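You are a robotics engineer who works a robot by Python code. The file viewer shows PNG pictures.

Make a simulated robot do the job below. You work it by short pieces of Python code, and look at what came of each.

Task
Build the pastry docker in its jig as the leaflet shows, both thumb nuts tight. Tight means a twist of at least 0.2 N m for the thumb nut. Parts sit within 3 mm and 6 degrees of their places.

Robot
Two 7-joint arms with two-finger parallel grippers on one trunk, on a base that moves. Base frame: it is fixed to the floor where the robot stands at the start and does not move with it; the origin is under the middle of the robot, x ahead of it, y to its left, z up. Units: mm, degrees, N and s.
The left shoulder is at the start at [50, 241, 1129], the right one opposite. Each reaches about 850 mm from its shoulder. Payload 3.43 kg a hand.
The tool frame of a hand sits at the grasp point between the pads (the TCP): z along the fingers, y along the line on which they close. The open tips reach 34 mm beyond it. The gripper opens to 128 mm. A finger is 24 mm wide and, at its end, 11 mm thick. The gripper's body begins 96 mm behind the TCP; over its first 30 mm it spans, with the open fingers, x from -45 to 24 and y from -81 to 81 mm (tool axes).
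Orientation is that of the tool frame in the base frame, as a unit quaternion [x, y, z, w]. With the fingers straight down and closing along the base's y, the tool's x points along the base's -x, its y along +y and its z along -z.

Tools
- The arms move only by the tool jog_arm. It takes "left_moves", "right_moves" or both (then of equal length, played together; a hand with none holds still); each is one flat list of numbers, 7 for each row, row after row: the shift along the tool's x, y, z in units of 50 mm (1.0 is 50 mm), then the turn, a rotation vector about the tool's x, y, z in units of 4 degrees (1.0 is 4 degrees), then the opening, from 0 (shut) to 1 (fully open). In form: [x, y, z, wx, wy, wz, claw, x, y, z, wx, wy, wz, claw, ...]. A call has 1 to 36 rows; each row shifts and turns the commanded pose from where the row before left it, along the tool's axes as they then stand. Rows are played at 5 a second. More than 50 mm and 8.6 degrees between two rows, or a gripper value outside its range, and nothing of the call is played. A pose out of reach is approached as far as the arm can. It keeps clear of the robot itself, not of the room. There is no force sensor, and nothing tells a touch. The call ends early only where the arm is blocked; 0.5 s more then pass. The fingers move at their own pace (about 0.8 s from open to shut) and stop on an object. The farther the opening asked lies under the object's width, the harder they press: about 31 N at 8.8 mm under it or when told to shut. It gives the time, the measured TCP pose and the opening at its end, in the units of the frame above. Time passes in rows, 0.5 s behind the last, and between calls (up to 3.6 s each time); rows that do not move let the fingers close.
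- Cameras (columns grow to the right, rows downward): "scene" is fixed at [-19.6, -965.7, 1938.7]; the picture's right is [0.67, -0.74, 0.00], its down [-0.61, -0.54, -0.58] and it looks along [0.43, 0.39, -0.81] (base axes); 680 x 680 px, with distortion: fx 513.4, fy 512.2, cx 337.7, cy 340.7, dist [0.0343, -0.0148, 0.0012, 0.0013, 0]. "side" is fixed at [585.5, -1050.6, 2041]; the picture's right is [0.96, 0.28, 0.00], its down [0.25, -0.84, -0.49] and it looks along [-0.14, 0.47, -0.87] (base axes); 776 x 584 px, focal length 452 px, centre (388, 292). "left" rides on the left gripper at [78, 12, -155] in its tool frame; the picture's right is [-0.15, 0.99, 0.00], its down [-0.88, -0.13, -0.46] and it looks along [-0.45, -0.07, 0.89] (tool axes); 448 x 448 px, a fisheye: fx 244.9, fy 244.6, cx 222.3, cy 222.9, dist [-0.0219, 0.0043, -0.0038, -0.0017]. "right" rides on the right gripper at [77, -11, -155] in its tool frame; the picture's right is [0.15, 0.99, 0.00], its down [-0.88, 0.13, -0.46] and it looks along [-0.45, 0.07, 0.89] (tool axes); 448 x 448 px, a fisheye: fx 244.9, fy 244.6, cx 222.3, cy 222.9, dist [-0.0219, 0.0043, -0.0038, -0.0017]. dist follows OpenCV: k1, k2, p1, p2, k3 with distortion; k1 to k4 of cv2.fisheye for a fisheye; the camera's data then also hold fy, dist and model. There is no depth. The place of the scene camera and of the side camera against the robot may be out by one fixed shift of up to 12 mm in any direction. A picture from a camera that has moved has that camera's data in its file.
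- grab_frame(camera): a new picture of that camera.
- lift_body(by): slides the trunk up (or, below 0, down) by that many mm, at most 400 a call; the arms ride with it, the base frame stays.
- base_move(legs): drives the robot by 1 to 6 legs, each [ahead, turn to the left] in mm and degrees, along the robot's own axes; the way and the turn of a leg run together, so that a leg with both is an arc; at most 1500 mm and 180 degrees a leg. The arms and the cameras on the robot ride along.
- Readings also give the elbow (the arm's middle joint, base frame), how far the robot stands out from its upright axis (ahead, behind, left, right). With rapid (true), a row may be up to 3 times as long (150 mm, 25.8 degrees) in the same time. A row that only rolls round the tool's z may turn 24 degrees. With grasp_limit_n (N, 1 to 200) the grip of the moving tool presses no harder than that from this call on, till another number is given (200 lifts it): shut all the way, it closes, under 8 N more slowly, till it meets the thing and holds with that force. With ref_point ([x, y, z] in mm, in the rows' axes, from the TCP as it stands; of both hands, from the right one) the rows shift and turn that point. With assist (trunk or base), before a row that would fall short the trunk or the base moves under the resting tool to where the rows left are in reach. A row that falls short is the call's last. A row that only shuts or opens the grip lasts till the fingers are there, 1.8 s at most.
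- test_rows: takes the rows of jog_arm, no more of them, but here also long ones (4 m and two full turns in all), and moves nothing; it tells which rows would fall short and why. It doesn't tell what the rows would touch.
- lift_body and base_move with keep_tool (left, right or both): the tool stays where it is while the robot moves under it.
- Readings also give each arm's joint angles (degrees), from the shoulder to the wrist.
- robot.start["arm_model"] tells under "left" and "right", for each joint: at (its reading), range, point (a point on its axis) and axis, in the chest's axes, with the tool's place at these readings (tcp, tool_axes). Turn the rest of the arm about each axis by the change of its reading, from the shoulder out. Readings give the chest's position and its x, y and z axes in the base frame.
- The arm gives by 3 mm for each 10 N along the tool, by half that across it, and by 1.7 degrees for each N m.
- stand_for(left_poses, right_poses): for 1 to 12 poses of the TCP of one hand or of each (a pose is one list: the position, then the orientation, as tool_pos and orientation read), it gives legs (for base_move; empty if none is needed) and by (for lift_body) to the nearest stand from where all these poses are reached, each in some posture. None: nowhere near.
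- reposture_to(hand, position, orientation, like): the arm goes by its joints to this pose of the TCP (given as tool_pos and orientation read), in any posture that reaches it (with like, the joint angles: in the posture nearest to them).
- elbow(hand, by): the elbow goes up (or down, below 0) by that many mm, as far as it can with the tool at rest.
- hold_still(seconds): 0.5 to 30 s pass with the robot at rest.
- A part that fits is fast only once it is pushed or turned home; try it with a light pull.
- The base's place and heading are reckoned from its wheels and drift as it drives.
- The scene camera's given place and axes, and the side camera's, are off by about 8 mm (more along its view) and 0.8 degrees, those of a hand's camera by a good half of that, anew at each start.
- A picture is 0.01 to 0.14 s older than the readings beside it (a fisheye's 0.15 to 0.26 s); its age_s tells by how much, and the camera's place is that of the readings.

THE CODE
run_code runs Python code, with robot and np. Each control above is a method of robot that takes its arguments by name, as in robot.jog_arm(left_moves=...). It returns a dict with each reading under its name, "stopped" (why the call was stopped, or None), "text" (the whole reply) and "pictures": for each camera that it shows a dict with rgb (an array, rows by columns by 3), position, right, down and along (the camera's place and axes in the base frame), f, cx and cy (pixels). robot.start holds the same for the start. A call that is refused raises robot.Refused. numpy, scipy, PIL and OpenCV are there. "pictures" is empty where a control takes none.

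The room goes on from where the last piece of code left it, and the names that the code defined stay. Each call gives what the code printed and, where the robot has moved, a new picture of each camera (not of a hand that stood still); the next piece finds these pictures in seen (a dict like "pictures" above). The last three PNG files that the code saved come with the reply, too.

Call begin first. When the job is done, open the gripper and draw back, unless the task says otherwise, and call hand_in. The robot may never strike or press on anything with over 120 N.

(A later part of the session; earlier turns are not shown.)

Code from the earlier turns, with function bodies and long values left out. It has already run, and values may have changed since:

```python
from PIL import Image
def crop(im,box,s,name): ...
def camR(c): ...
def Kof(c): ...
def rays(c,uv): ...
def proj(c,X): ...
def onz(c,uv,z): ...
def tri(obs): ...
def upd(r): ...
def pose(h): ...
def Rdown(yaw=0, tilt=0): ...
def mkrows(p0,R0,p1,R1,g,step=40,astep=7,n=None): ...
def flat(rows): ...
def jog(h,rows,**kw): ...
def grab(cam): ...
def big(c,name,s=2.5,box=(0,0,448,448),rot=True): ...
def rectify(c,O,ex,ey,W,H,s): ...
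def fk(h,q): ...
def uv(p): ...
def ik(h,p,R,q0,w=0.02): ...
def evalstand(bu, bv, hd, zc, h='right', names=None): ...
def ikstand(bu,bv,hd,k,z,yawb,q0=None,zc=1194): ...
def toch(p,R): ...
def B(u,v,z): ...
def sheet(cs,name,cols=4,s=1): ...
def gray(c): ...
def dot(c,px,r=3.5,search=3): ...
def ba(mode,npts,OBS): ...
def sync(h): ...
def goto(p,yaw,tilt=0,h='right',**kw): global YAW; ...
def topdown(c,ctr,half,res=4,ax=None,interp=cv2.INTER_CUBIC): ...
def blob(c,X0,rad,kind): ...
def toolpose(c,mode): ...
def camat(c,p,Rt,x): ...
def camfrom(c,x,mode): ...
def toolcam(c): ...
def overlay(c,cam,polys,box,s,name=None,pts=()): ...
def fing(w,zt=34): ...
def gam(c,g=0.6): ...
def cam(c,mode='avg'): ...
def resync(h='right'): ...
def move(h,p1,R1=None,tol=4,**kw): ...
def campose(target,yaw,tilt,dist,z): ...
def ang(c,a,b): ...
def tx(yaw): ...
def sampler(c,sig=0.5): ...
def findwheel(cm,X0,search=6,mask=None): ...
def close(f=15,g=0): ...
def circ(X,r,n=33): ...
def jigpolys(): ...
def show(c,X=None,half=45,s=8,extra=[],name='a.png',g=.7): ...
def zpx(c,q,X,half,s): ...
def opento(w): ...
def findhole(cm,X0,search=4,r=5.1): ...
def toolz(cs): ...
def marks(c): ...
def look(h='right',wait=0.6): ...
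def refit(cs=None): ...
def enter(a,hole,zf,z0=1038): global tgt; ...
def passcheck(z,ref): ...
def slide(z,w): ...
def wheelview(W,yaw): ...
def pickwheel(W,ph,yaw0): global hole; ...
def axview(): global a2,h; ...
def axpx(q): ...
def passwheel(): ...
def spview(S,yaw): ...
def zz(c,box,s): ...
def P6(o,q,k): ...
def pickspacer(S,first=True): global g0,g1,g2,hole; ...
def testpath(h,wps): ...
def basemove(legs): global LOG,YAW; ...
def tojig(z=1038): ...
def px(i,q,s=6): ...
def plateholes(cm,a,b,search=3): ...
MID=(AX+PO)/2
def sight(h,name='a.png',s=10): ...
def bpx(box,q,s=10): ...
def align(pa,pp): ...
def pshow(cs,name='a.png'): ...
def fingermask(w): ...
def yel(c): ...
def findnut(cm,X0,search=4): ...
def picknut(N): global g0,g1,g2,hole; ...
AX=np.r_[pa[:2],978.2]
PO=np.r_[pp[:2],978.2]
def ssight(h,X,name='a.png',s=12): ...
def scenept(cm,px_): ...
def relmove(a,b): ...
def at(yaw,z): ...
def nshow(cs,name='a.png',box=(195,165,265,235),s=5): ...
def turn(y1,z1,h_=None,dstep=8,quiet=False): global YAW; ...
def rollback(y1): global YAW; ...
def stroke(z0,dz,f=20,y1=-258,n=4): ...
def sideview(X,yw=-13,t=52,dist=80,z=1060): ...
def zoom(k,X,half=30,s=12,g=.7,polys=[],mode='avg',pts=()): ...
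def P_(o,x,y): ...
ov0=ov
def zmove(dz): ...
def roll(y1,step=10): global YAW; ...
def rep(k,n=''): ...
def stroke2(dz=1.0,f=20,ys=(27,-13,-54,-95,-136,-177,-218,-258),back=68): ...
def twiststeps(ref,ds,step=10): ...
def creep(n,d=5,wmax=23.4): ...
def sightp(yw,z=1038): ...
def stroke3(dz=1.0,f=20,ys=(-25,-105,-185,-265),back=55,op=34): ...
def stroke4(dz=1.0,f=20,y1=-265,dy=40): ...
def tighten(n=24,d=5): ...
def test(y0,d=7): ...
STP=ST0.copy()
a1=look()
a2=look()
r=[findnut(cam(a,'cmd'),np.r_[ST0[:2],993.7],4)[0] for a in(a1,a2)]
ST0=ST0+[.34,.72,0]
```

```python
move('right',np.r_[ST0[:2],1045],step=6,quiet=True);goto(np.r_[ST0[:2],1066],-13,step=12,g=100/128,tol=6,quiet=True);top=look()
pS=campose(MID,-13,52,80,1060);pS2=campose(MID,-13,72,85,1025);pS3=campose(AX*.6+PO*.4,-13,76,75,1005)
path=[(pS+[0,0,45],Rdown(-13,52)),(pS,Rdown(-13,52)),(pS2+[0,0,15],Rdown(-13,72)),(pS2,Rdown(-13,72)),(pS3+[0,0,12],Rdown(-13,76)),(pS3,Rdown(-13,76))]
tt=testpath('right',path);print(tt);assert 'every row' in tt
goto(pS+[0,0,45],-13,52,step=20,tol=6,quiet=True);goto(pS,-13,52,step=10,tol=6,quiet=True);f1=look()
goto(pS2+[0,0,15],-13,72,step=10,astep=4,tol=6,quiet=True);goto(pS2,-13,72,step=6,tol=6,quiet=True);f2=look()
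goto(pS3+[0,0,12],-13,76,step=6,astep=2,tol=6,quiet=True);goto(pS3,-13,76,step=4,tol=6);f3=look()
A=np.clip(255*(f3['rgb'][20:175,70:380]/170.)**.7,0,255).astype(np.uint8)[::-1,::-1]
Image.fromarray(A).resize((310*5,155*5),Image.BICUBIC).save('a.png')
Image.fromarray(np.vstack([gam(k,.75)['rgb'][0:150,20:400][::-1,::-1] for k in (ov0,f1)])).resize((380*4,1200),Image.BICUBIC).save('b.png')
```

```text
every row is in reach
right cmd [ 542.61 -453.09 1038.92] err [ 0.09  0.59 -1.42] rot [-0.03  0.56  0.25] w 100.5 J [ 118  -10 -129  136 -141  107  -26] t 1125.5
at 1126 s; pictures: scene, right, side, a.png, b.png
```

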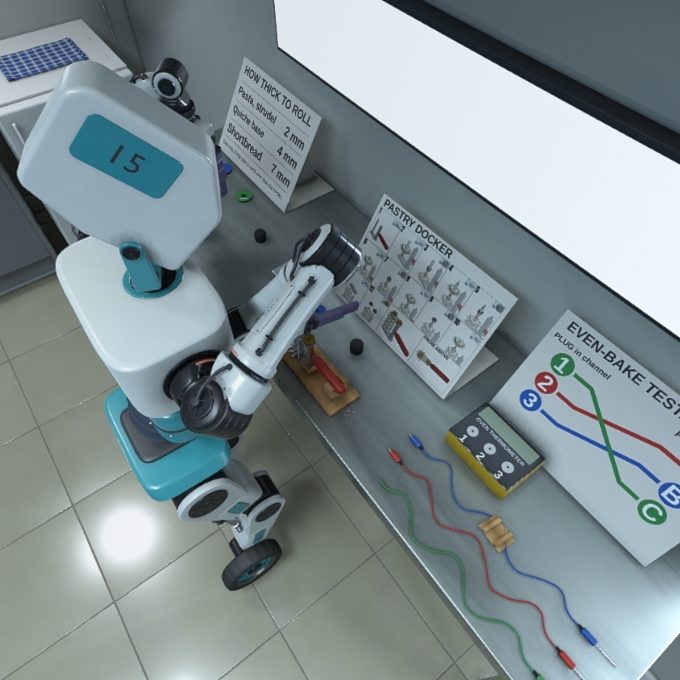

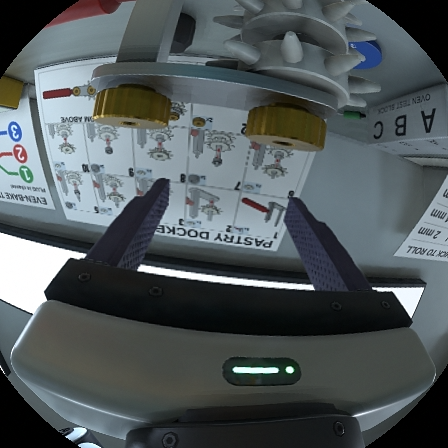

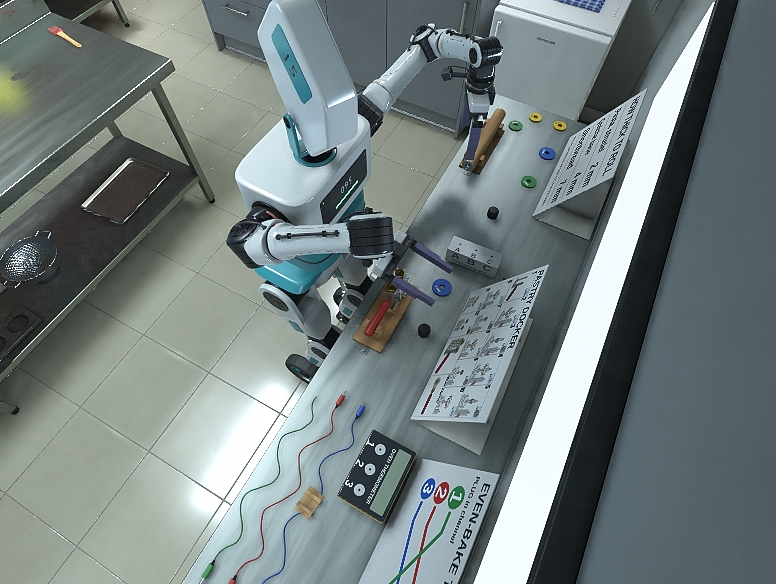

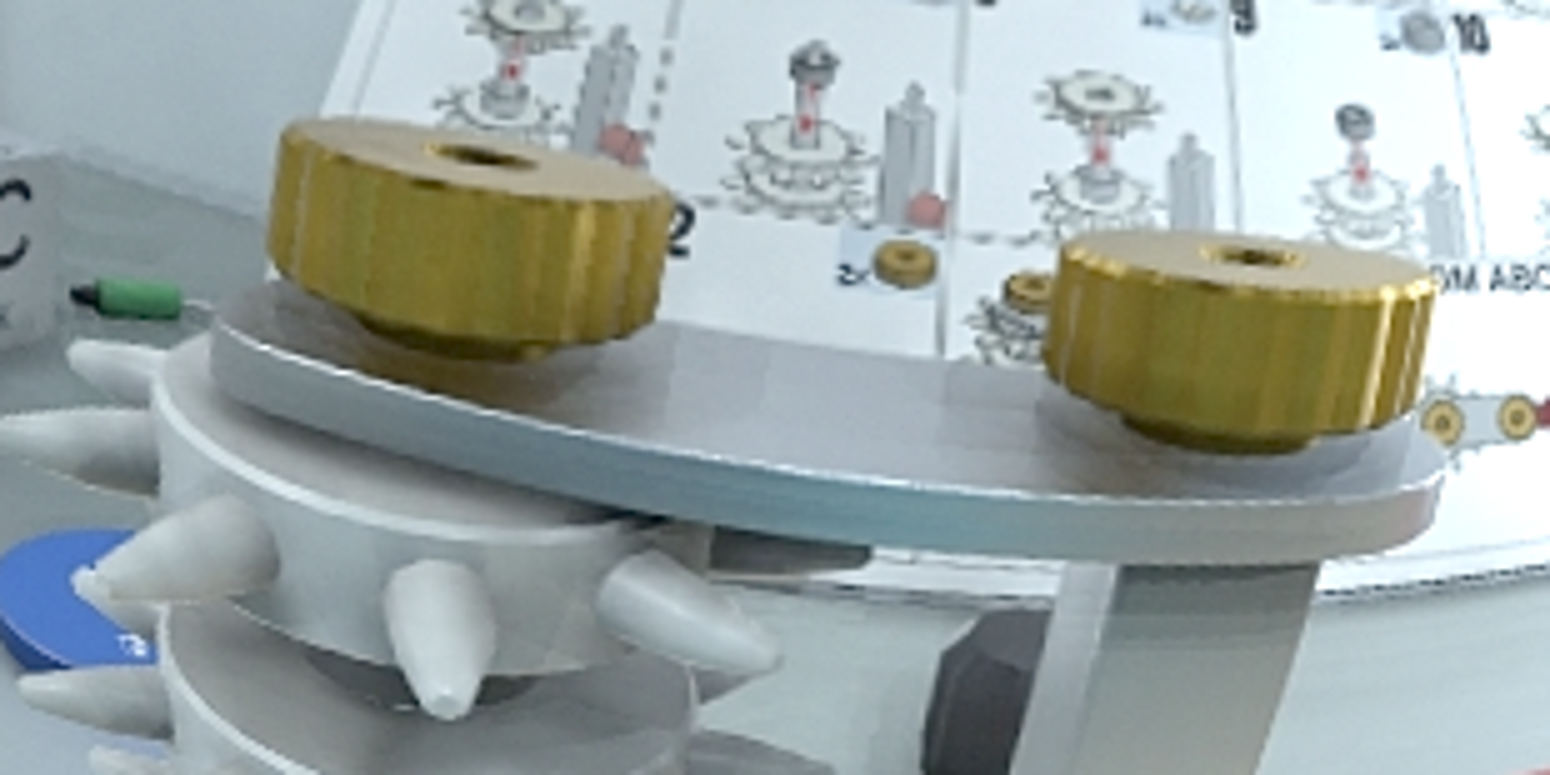

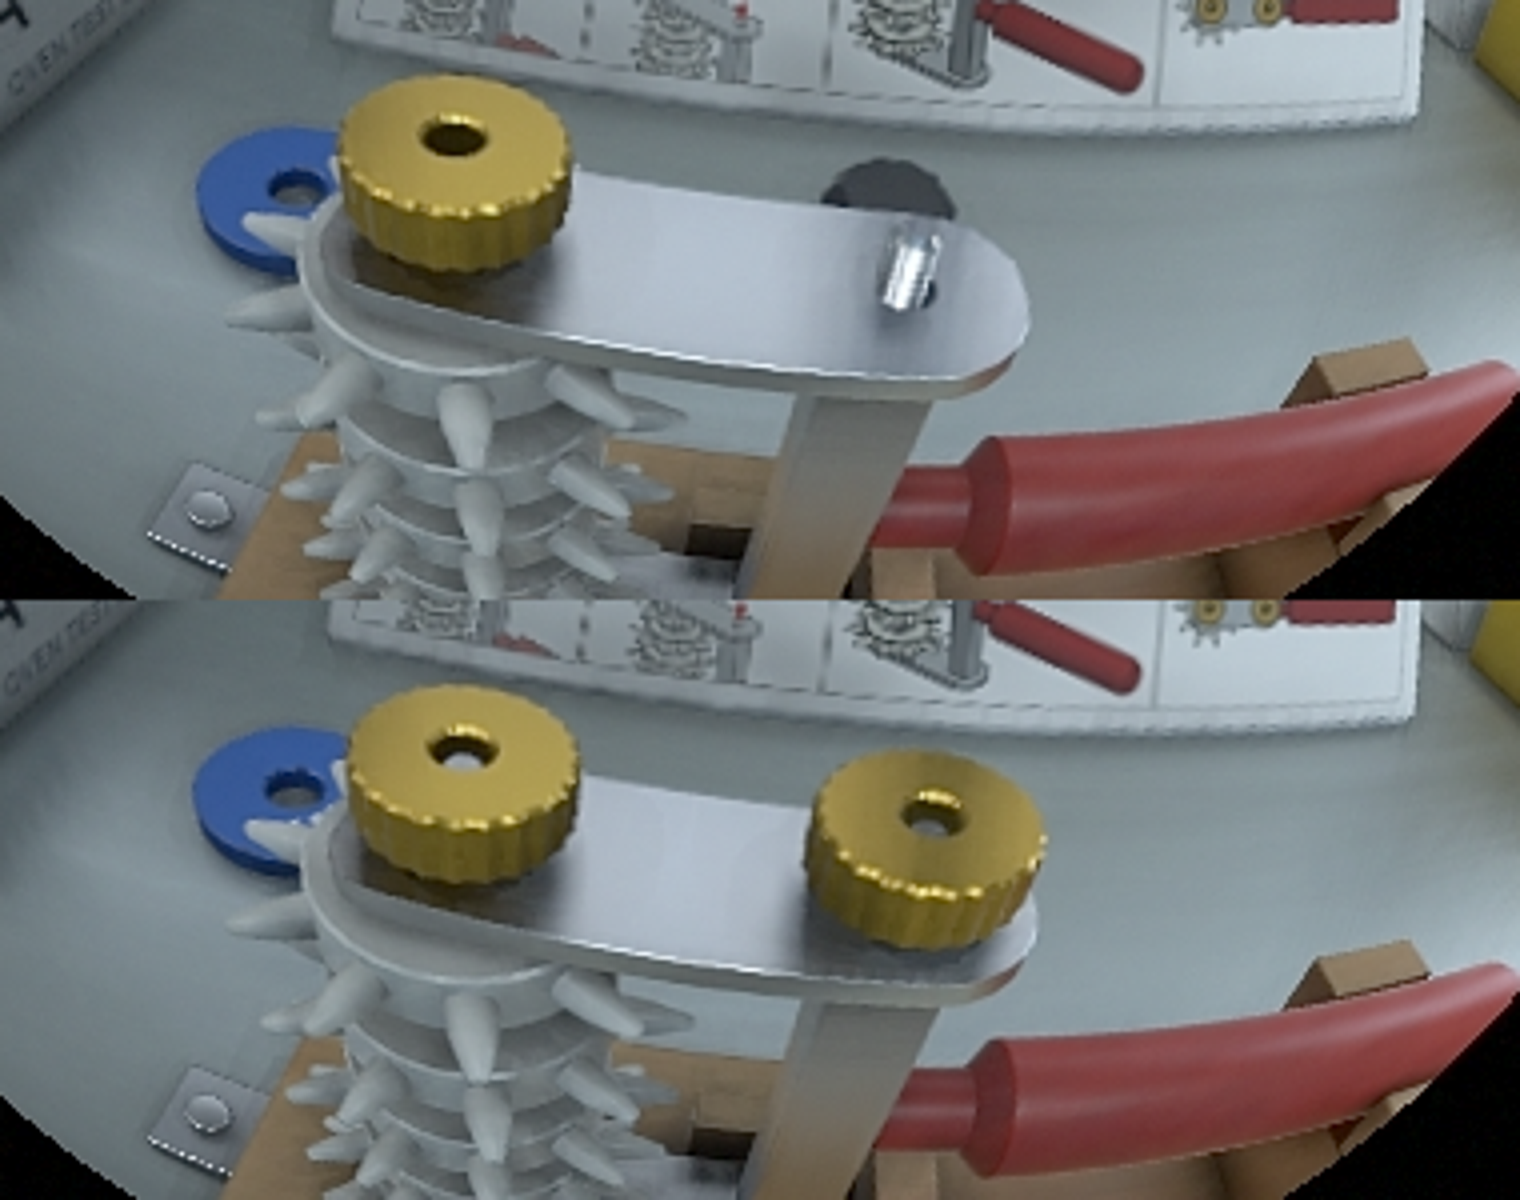

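```python
path=[(pS3+[0,0,20],Rdown(-13,76)),(pS2+[0,0,20],Rdown(-13,70)),(pS+[0,0,45],Rdown(-13,52)),(np.r_[MID[:2],1070],Rdown(-13)),(B(500,-560,1072),Rdown(-13))]
tt=testpath('right',path);print(tt);assert 'every row' in tt
goto(pS3+[0,0,20],-13,76,step=6,tol=6,quiet=True)
goto(pS2+[0,0,20],-13,70,step=10,astep=4,tol=6,quiet=True)
goto(pS+[0,0,45],-13,52,step=10,astep=4,tol=6,quiet=True)
goto(np.r_[MID[:2],1070],-13,0,step=20,tol=6,quiet=True);fin=look()
goto(B(500,-560,1072),-13,0,step=20,tol=6,g=1.0)
upd(robot.hold_still(seconds=2))
a=robot.grab_frame(camera='side')['pictures']['side']['rgb'];b=robot.start['pictures']['side']['rgb']
Image.fromarray(np.hstack([b[70:584,180:660],a[70:584,180:660]])).resize((1920,1028),Image.BICUBIC).save('a.png')
a=robot.grab_frame(camera='scene')['pictures']['scene']['rgb'];b=robot.start['pictures']['scene']['rgb']
Image.fromarray(np.hstack([b[100:680,150:680],a[100:680,150:680]])).resize((1855,1015),Image.BICUBIC).save('b.png')
zoom(fin,MID+[0,0,-30],half=90,s=5)[0].save('c.png')
```

```text
every row is in reach
right cmd [ 362.36 -657.49 1072.  ] err [ 0.24 -1.41 -0.1 ] rot [0.24 0.09 0.14] w 128.0 J [ 127   73 -103  136  -66   98 -117] t 1134.9
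at 1137 s; pictures: scene, right, side, a.png, b.png, c.png
```

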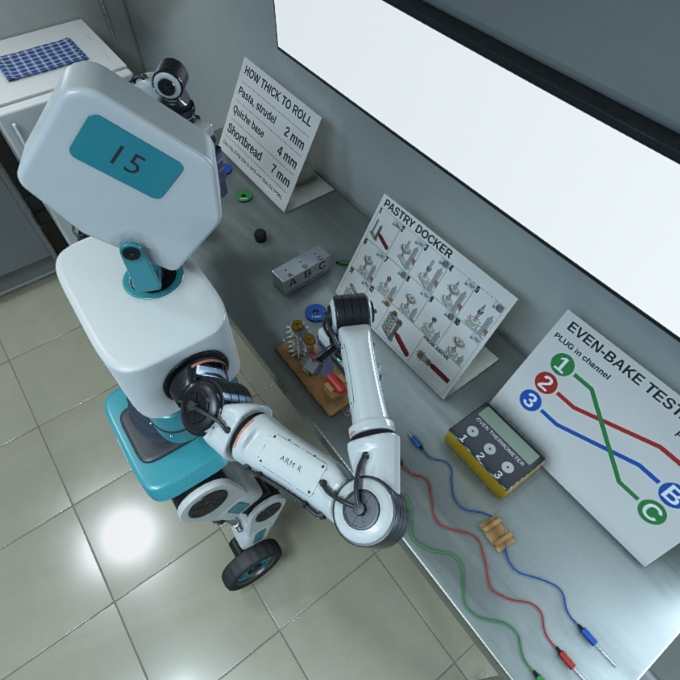

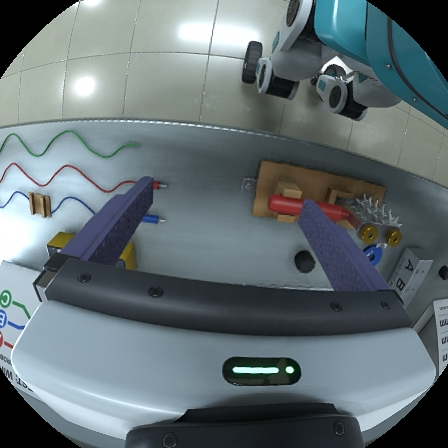

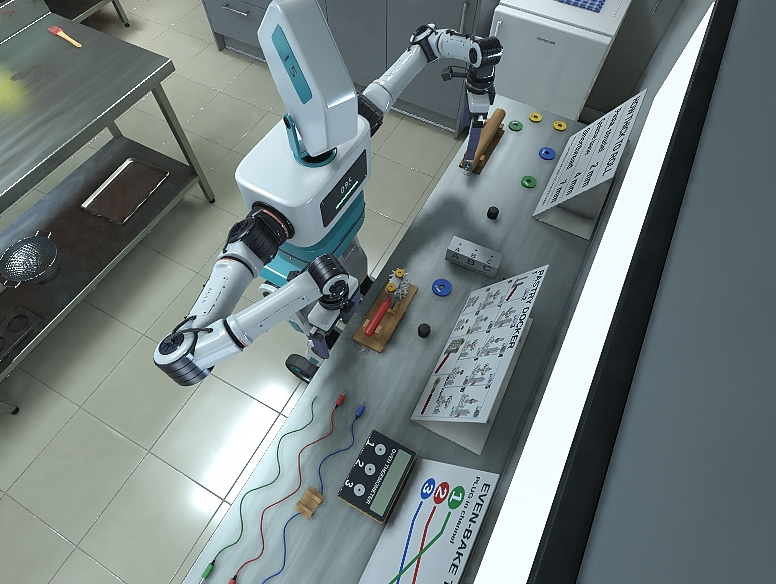

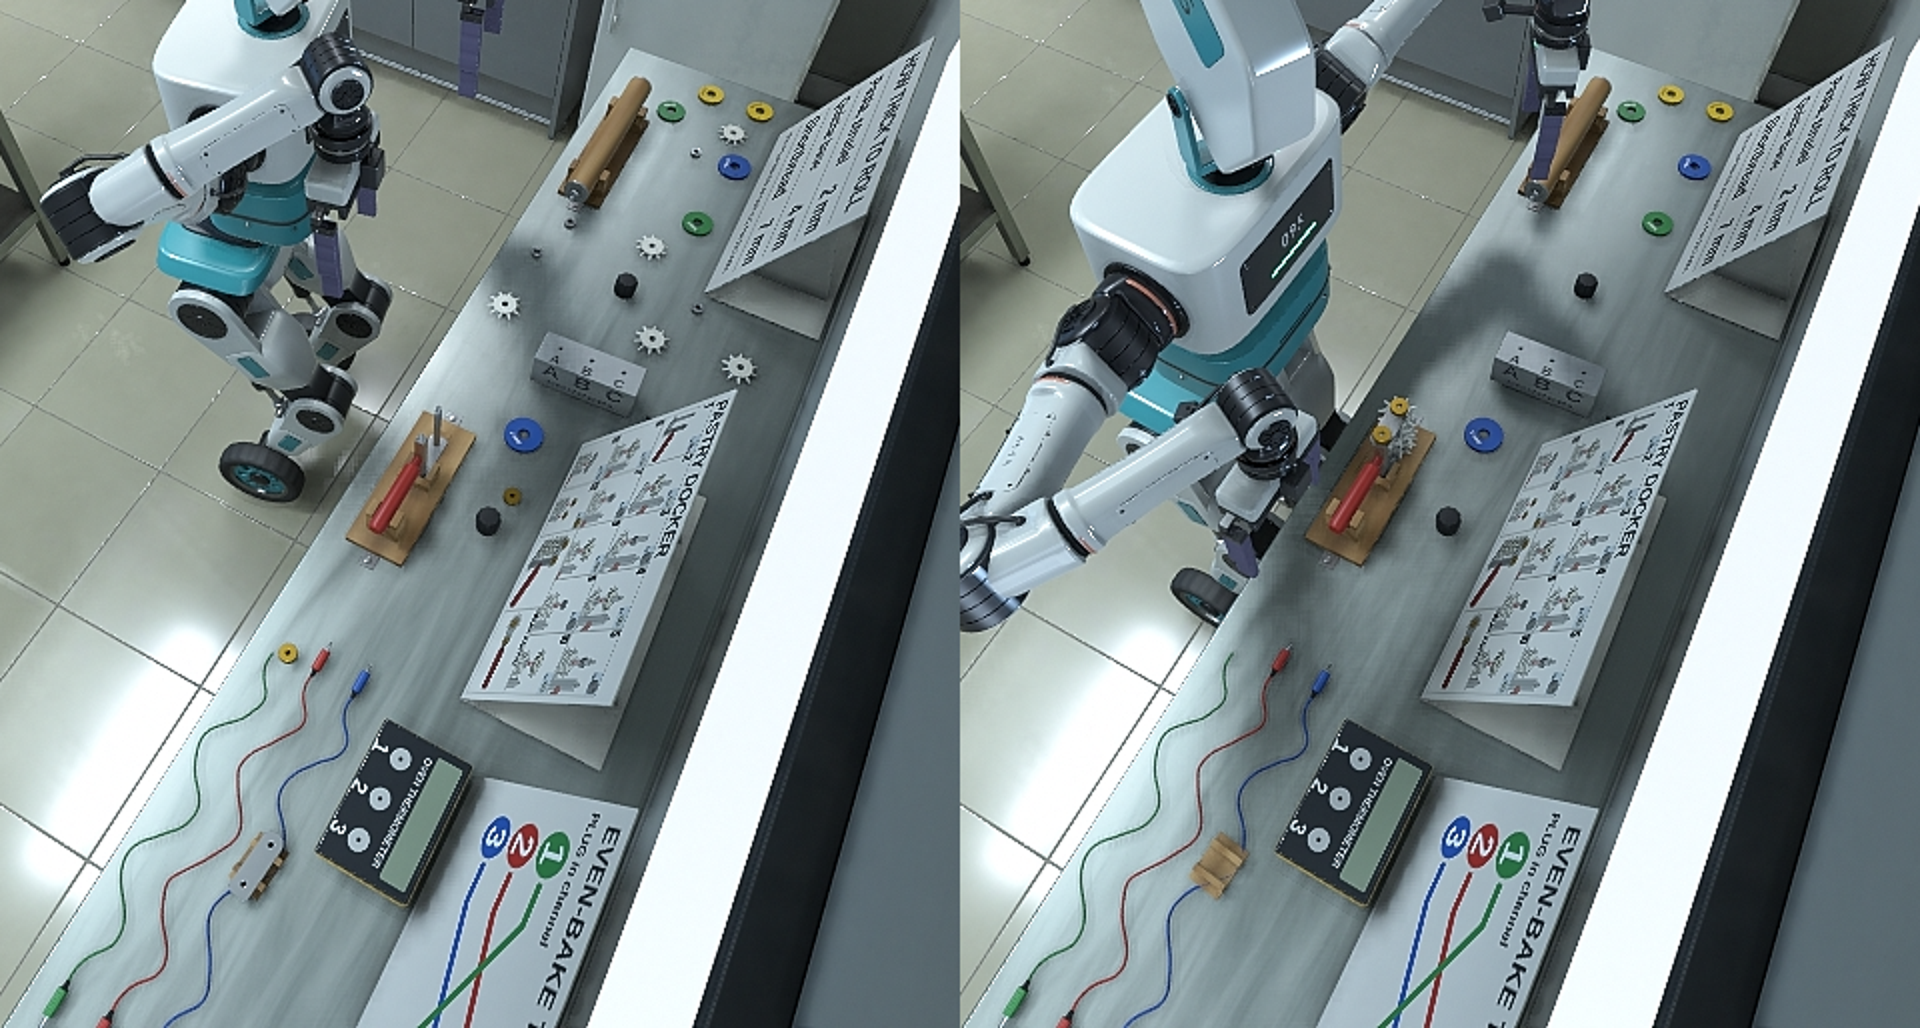

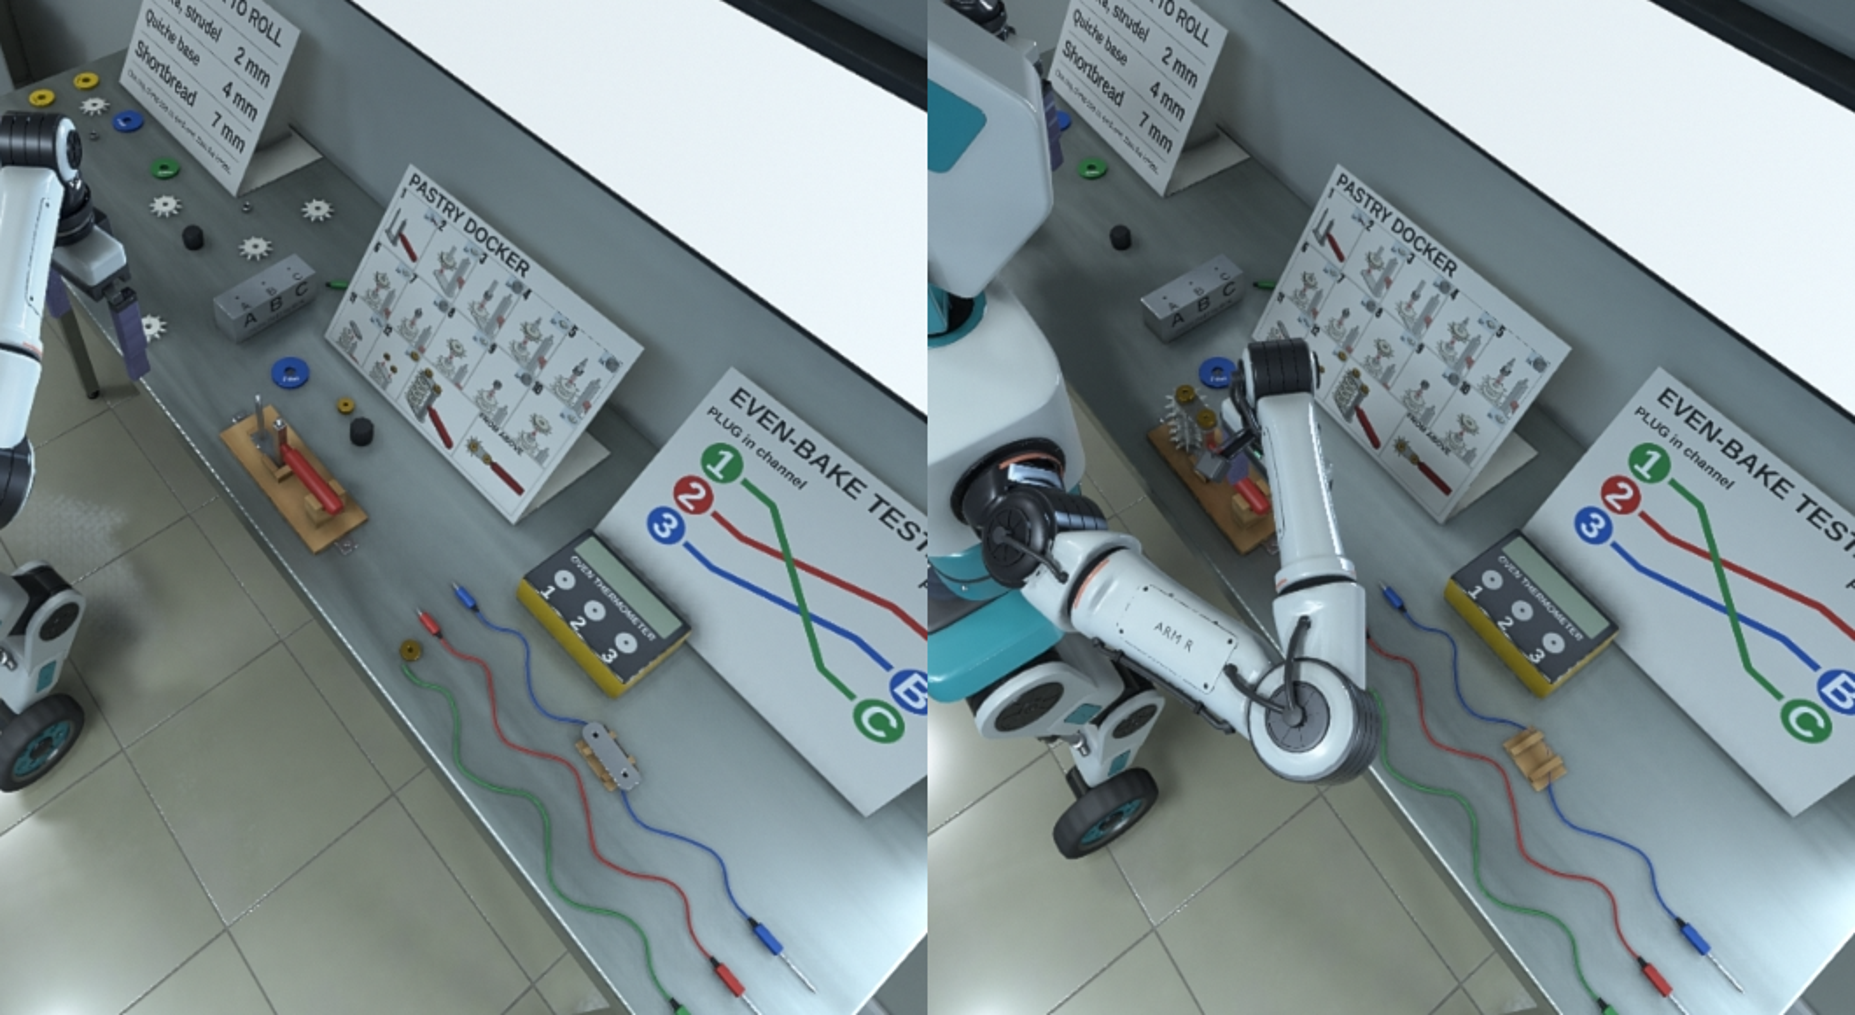

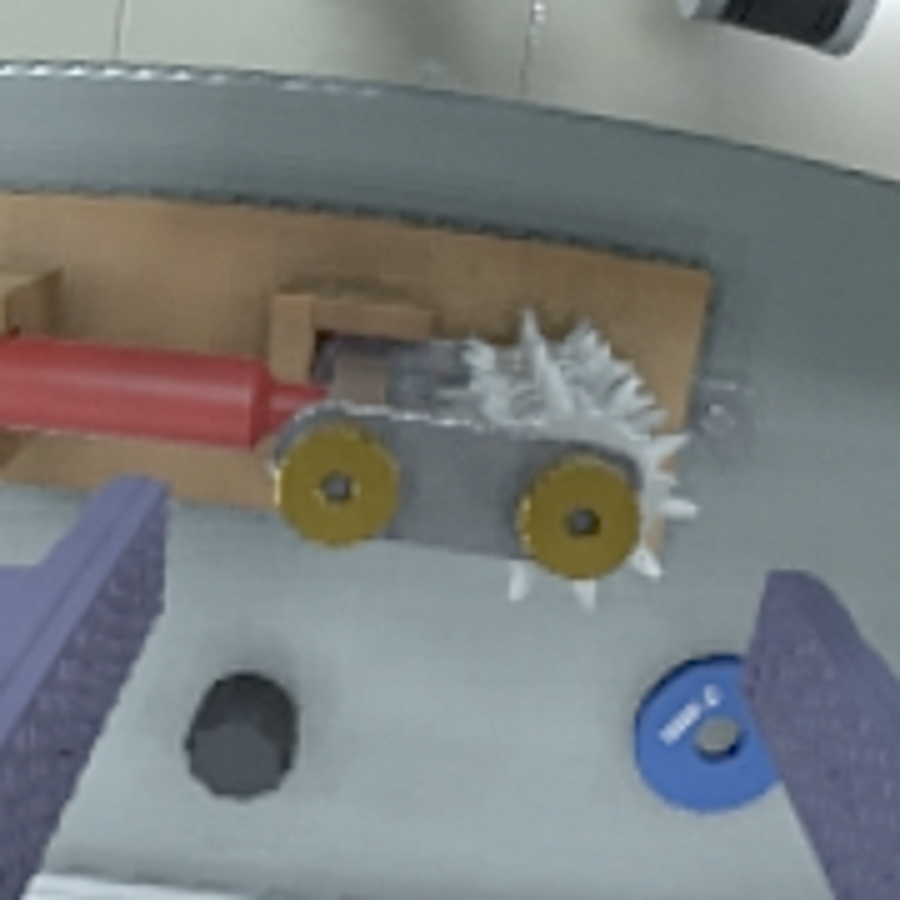

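Request:
hand_in()

```text
Handed in.
```

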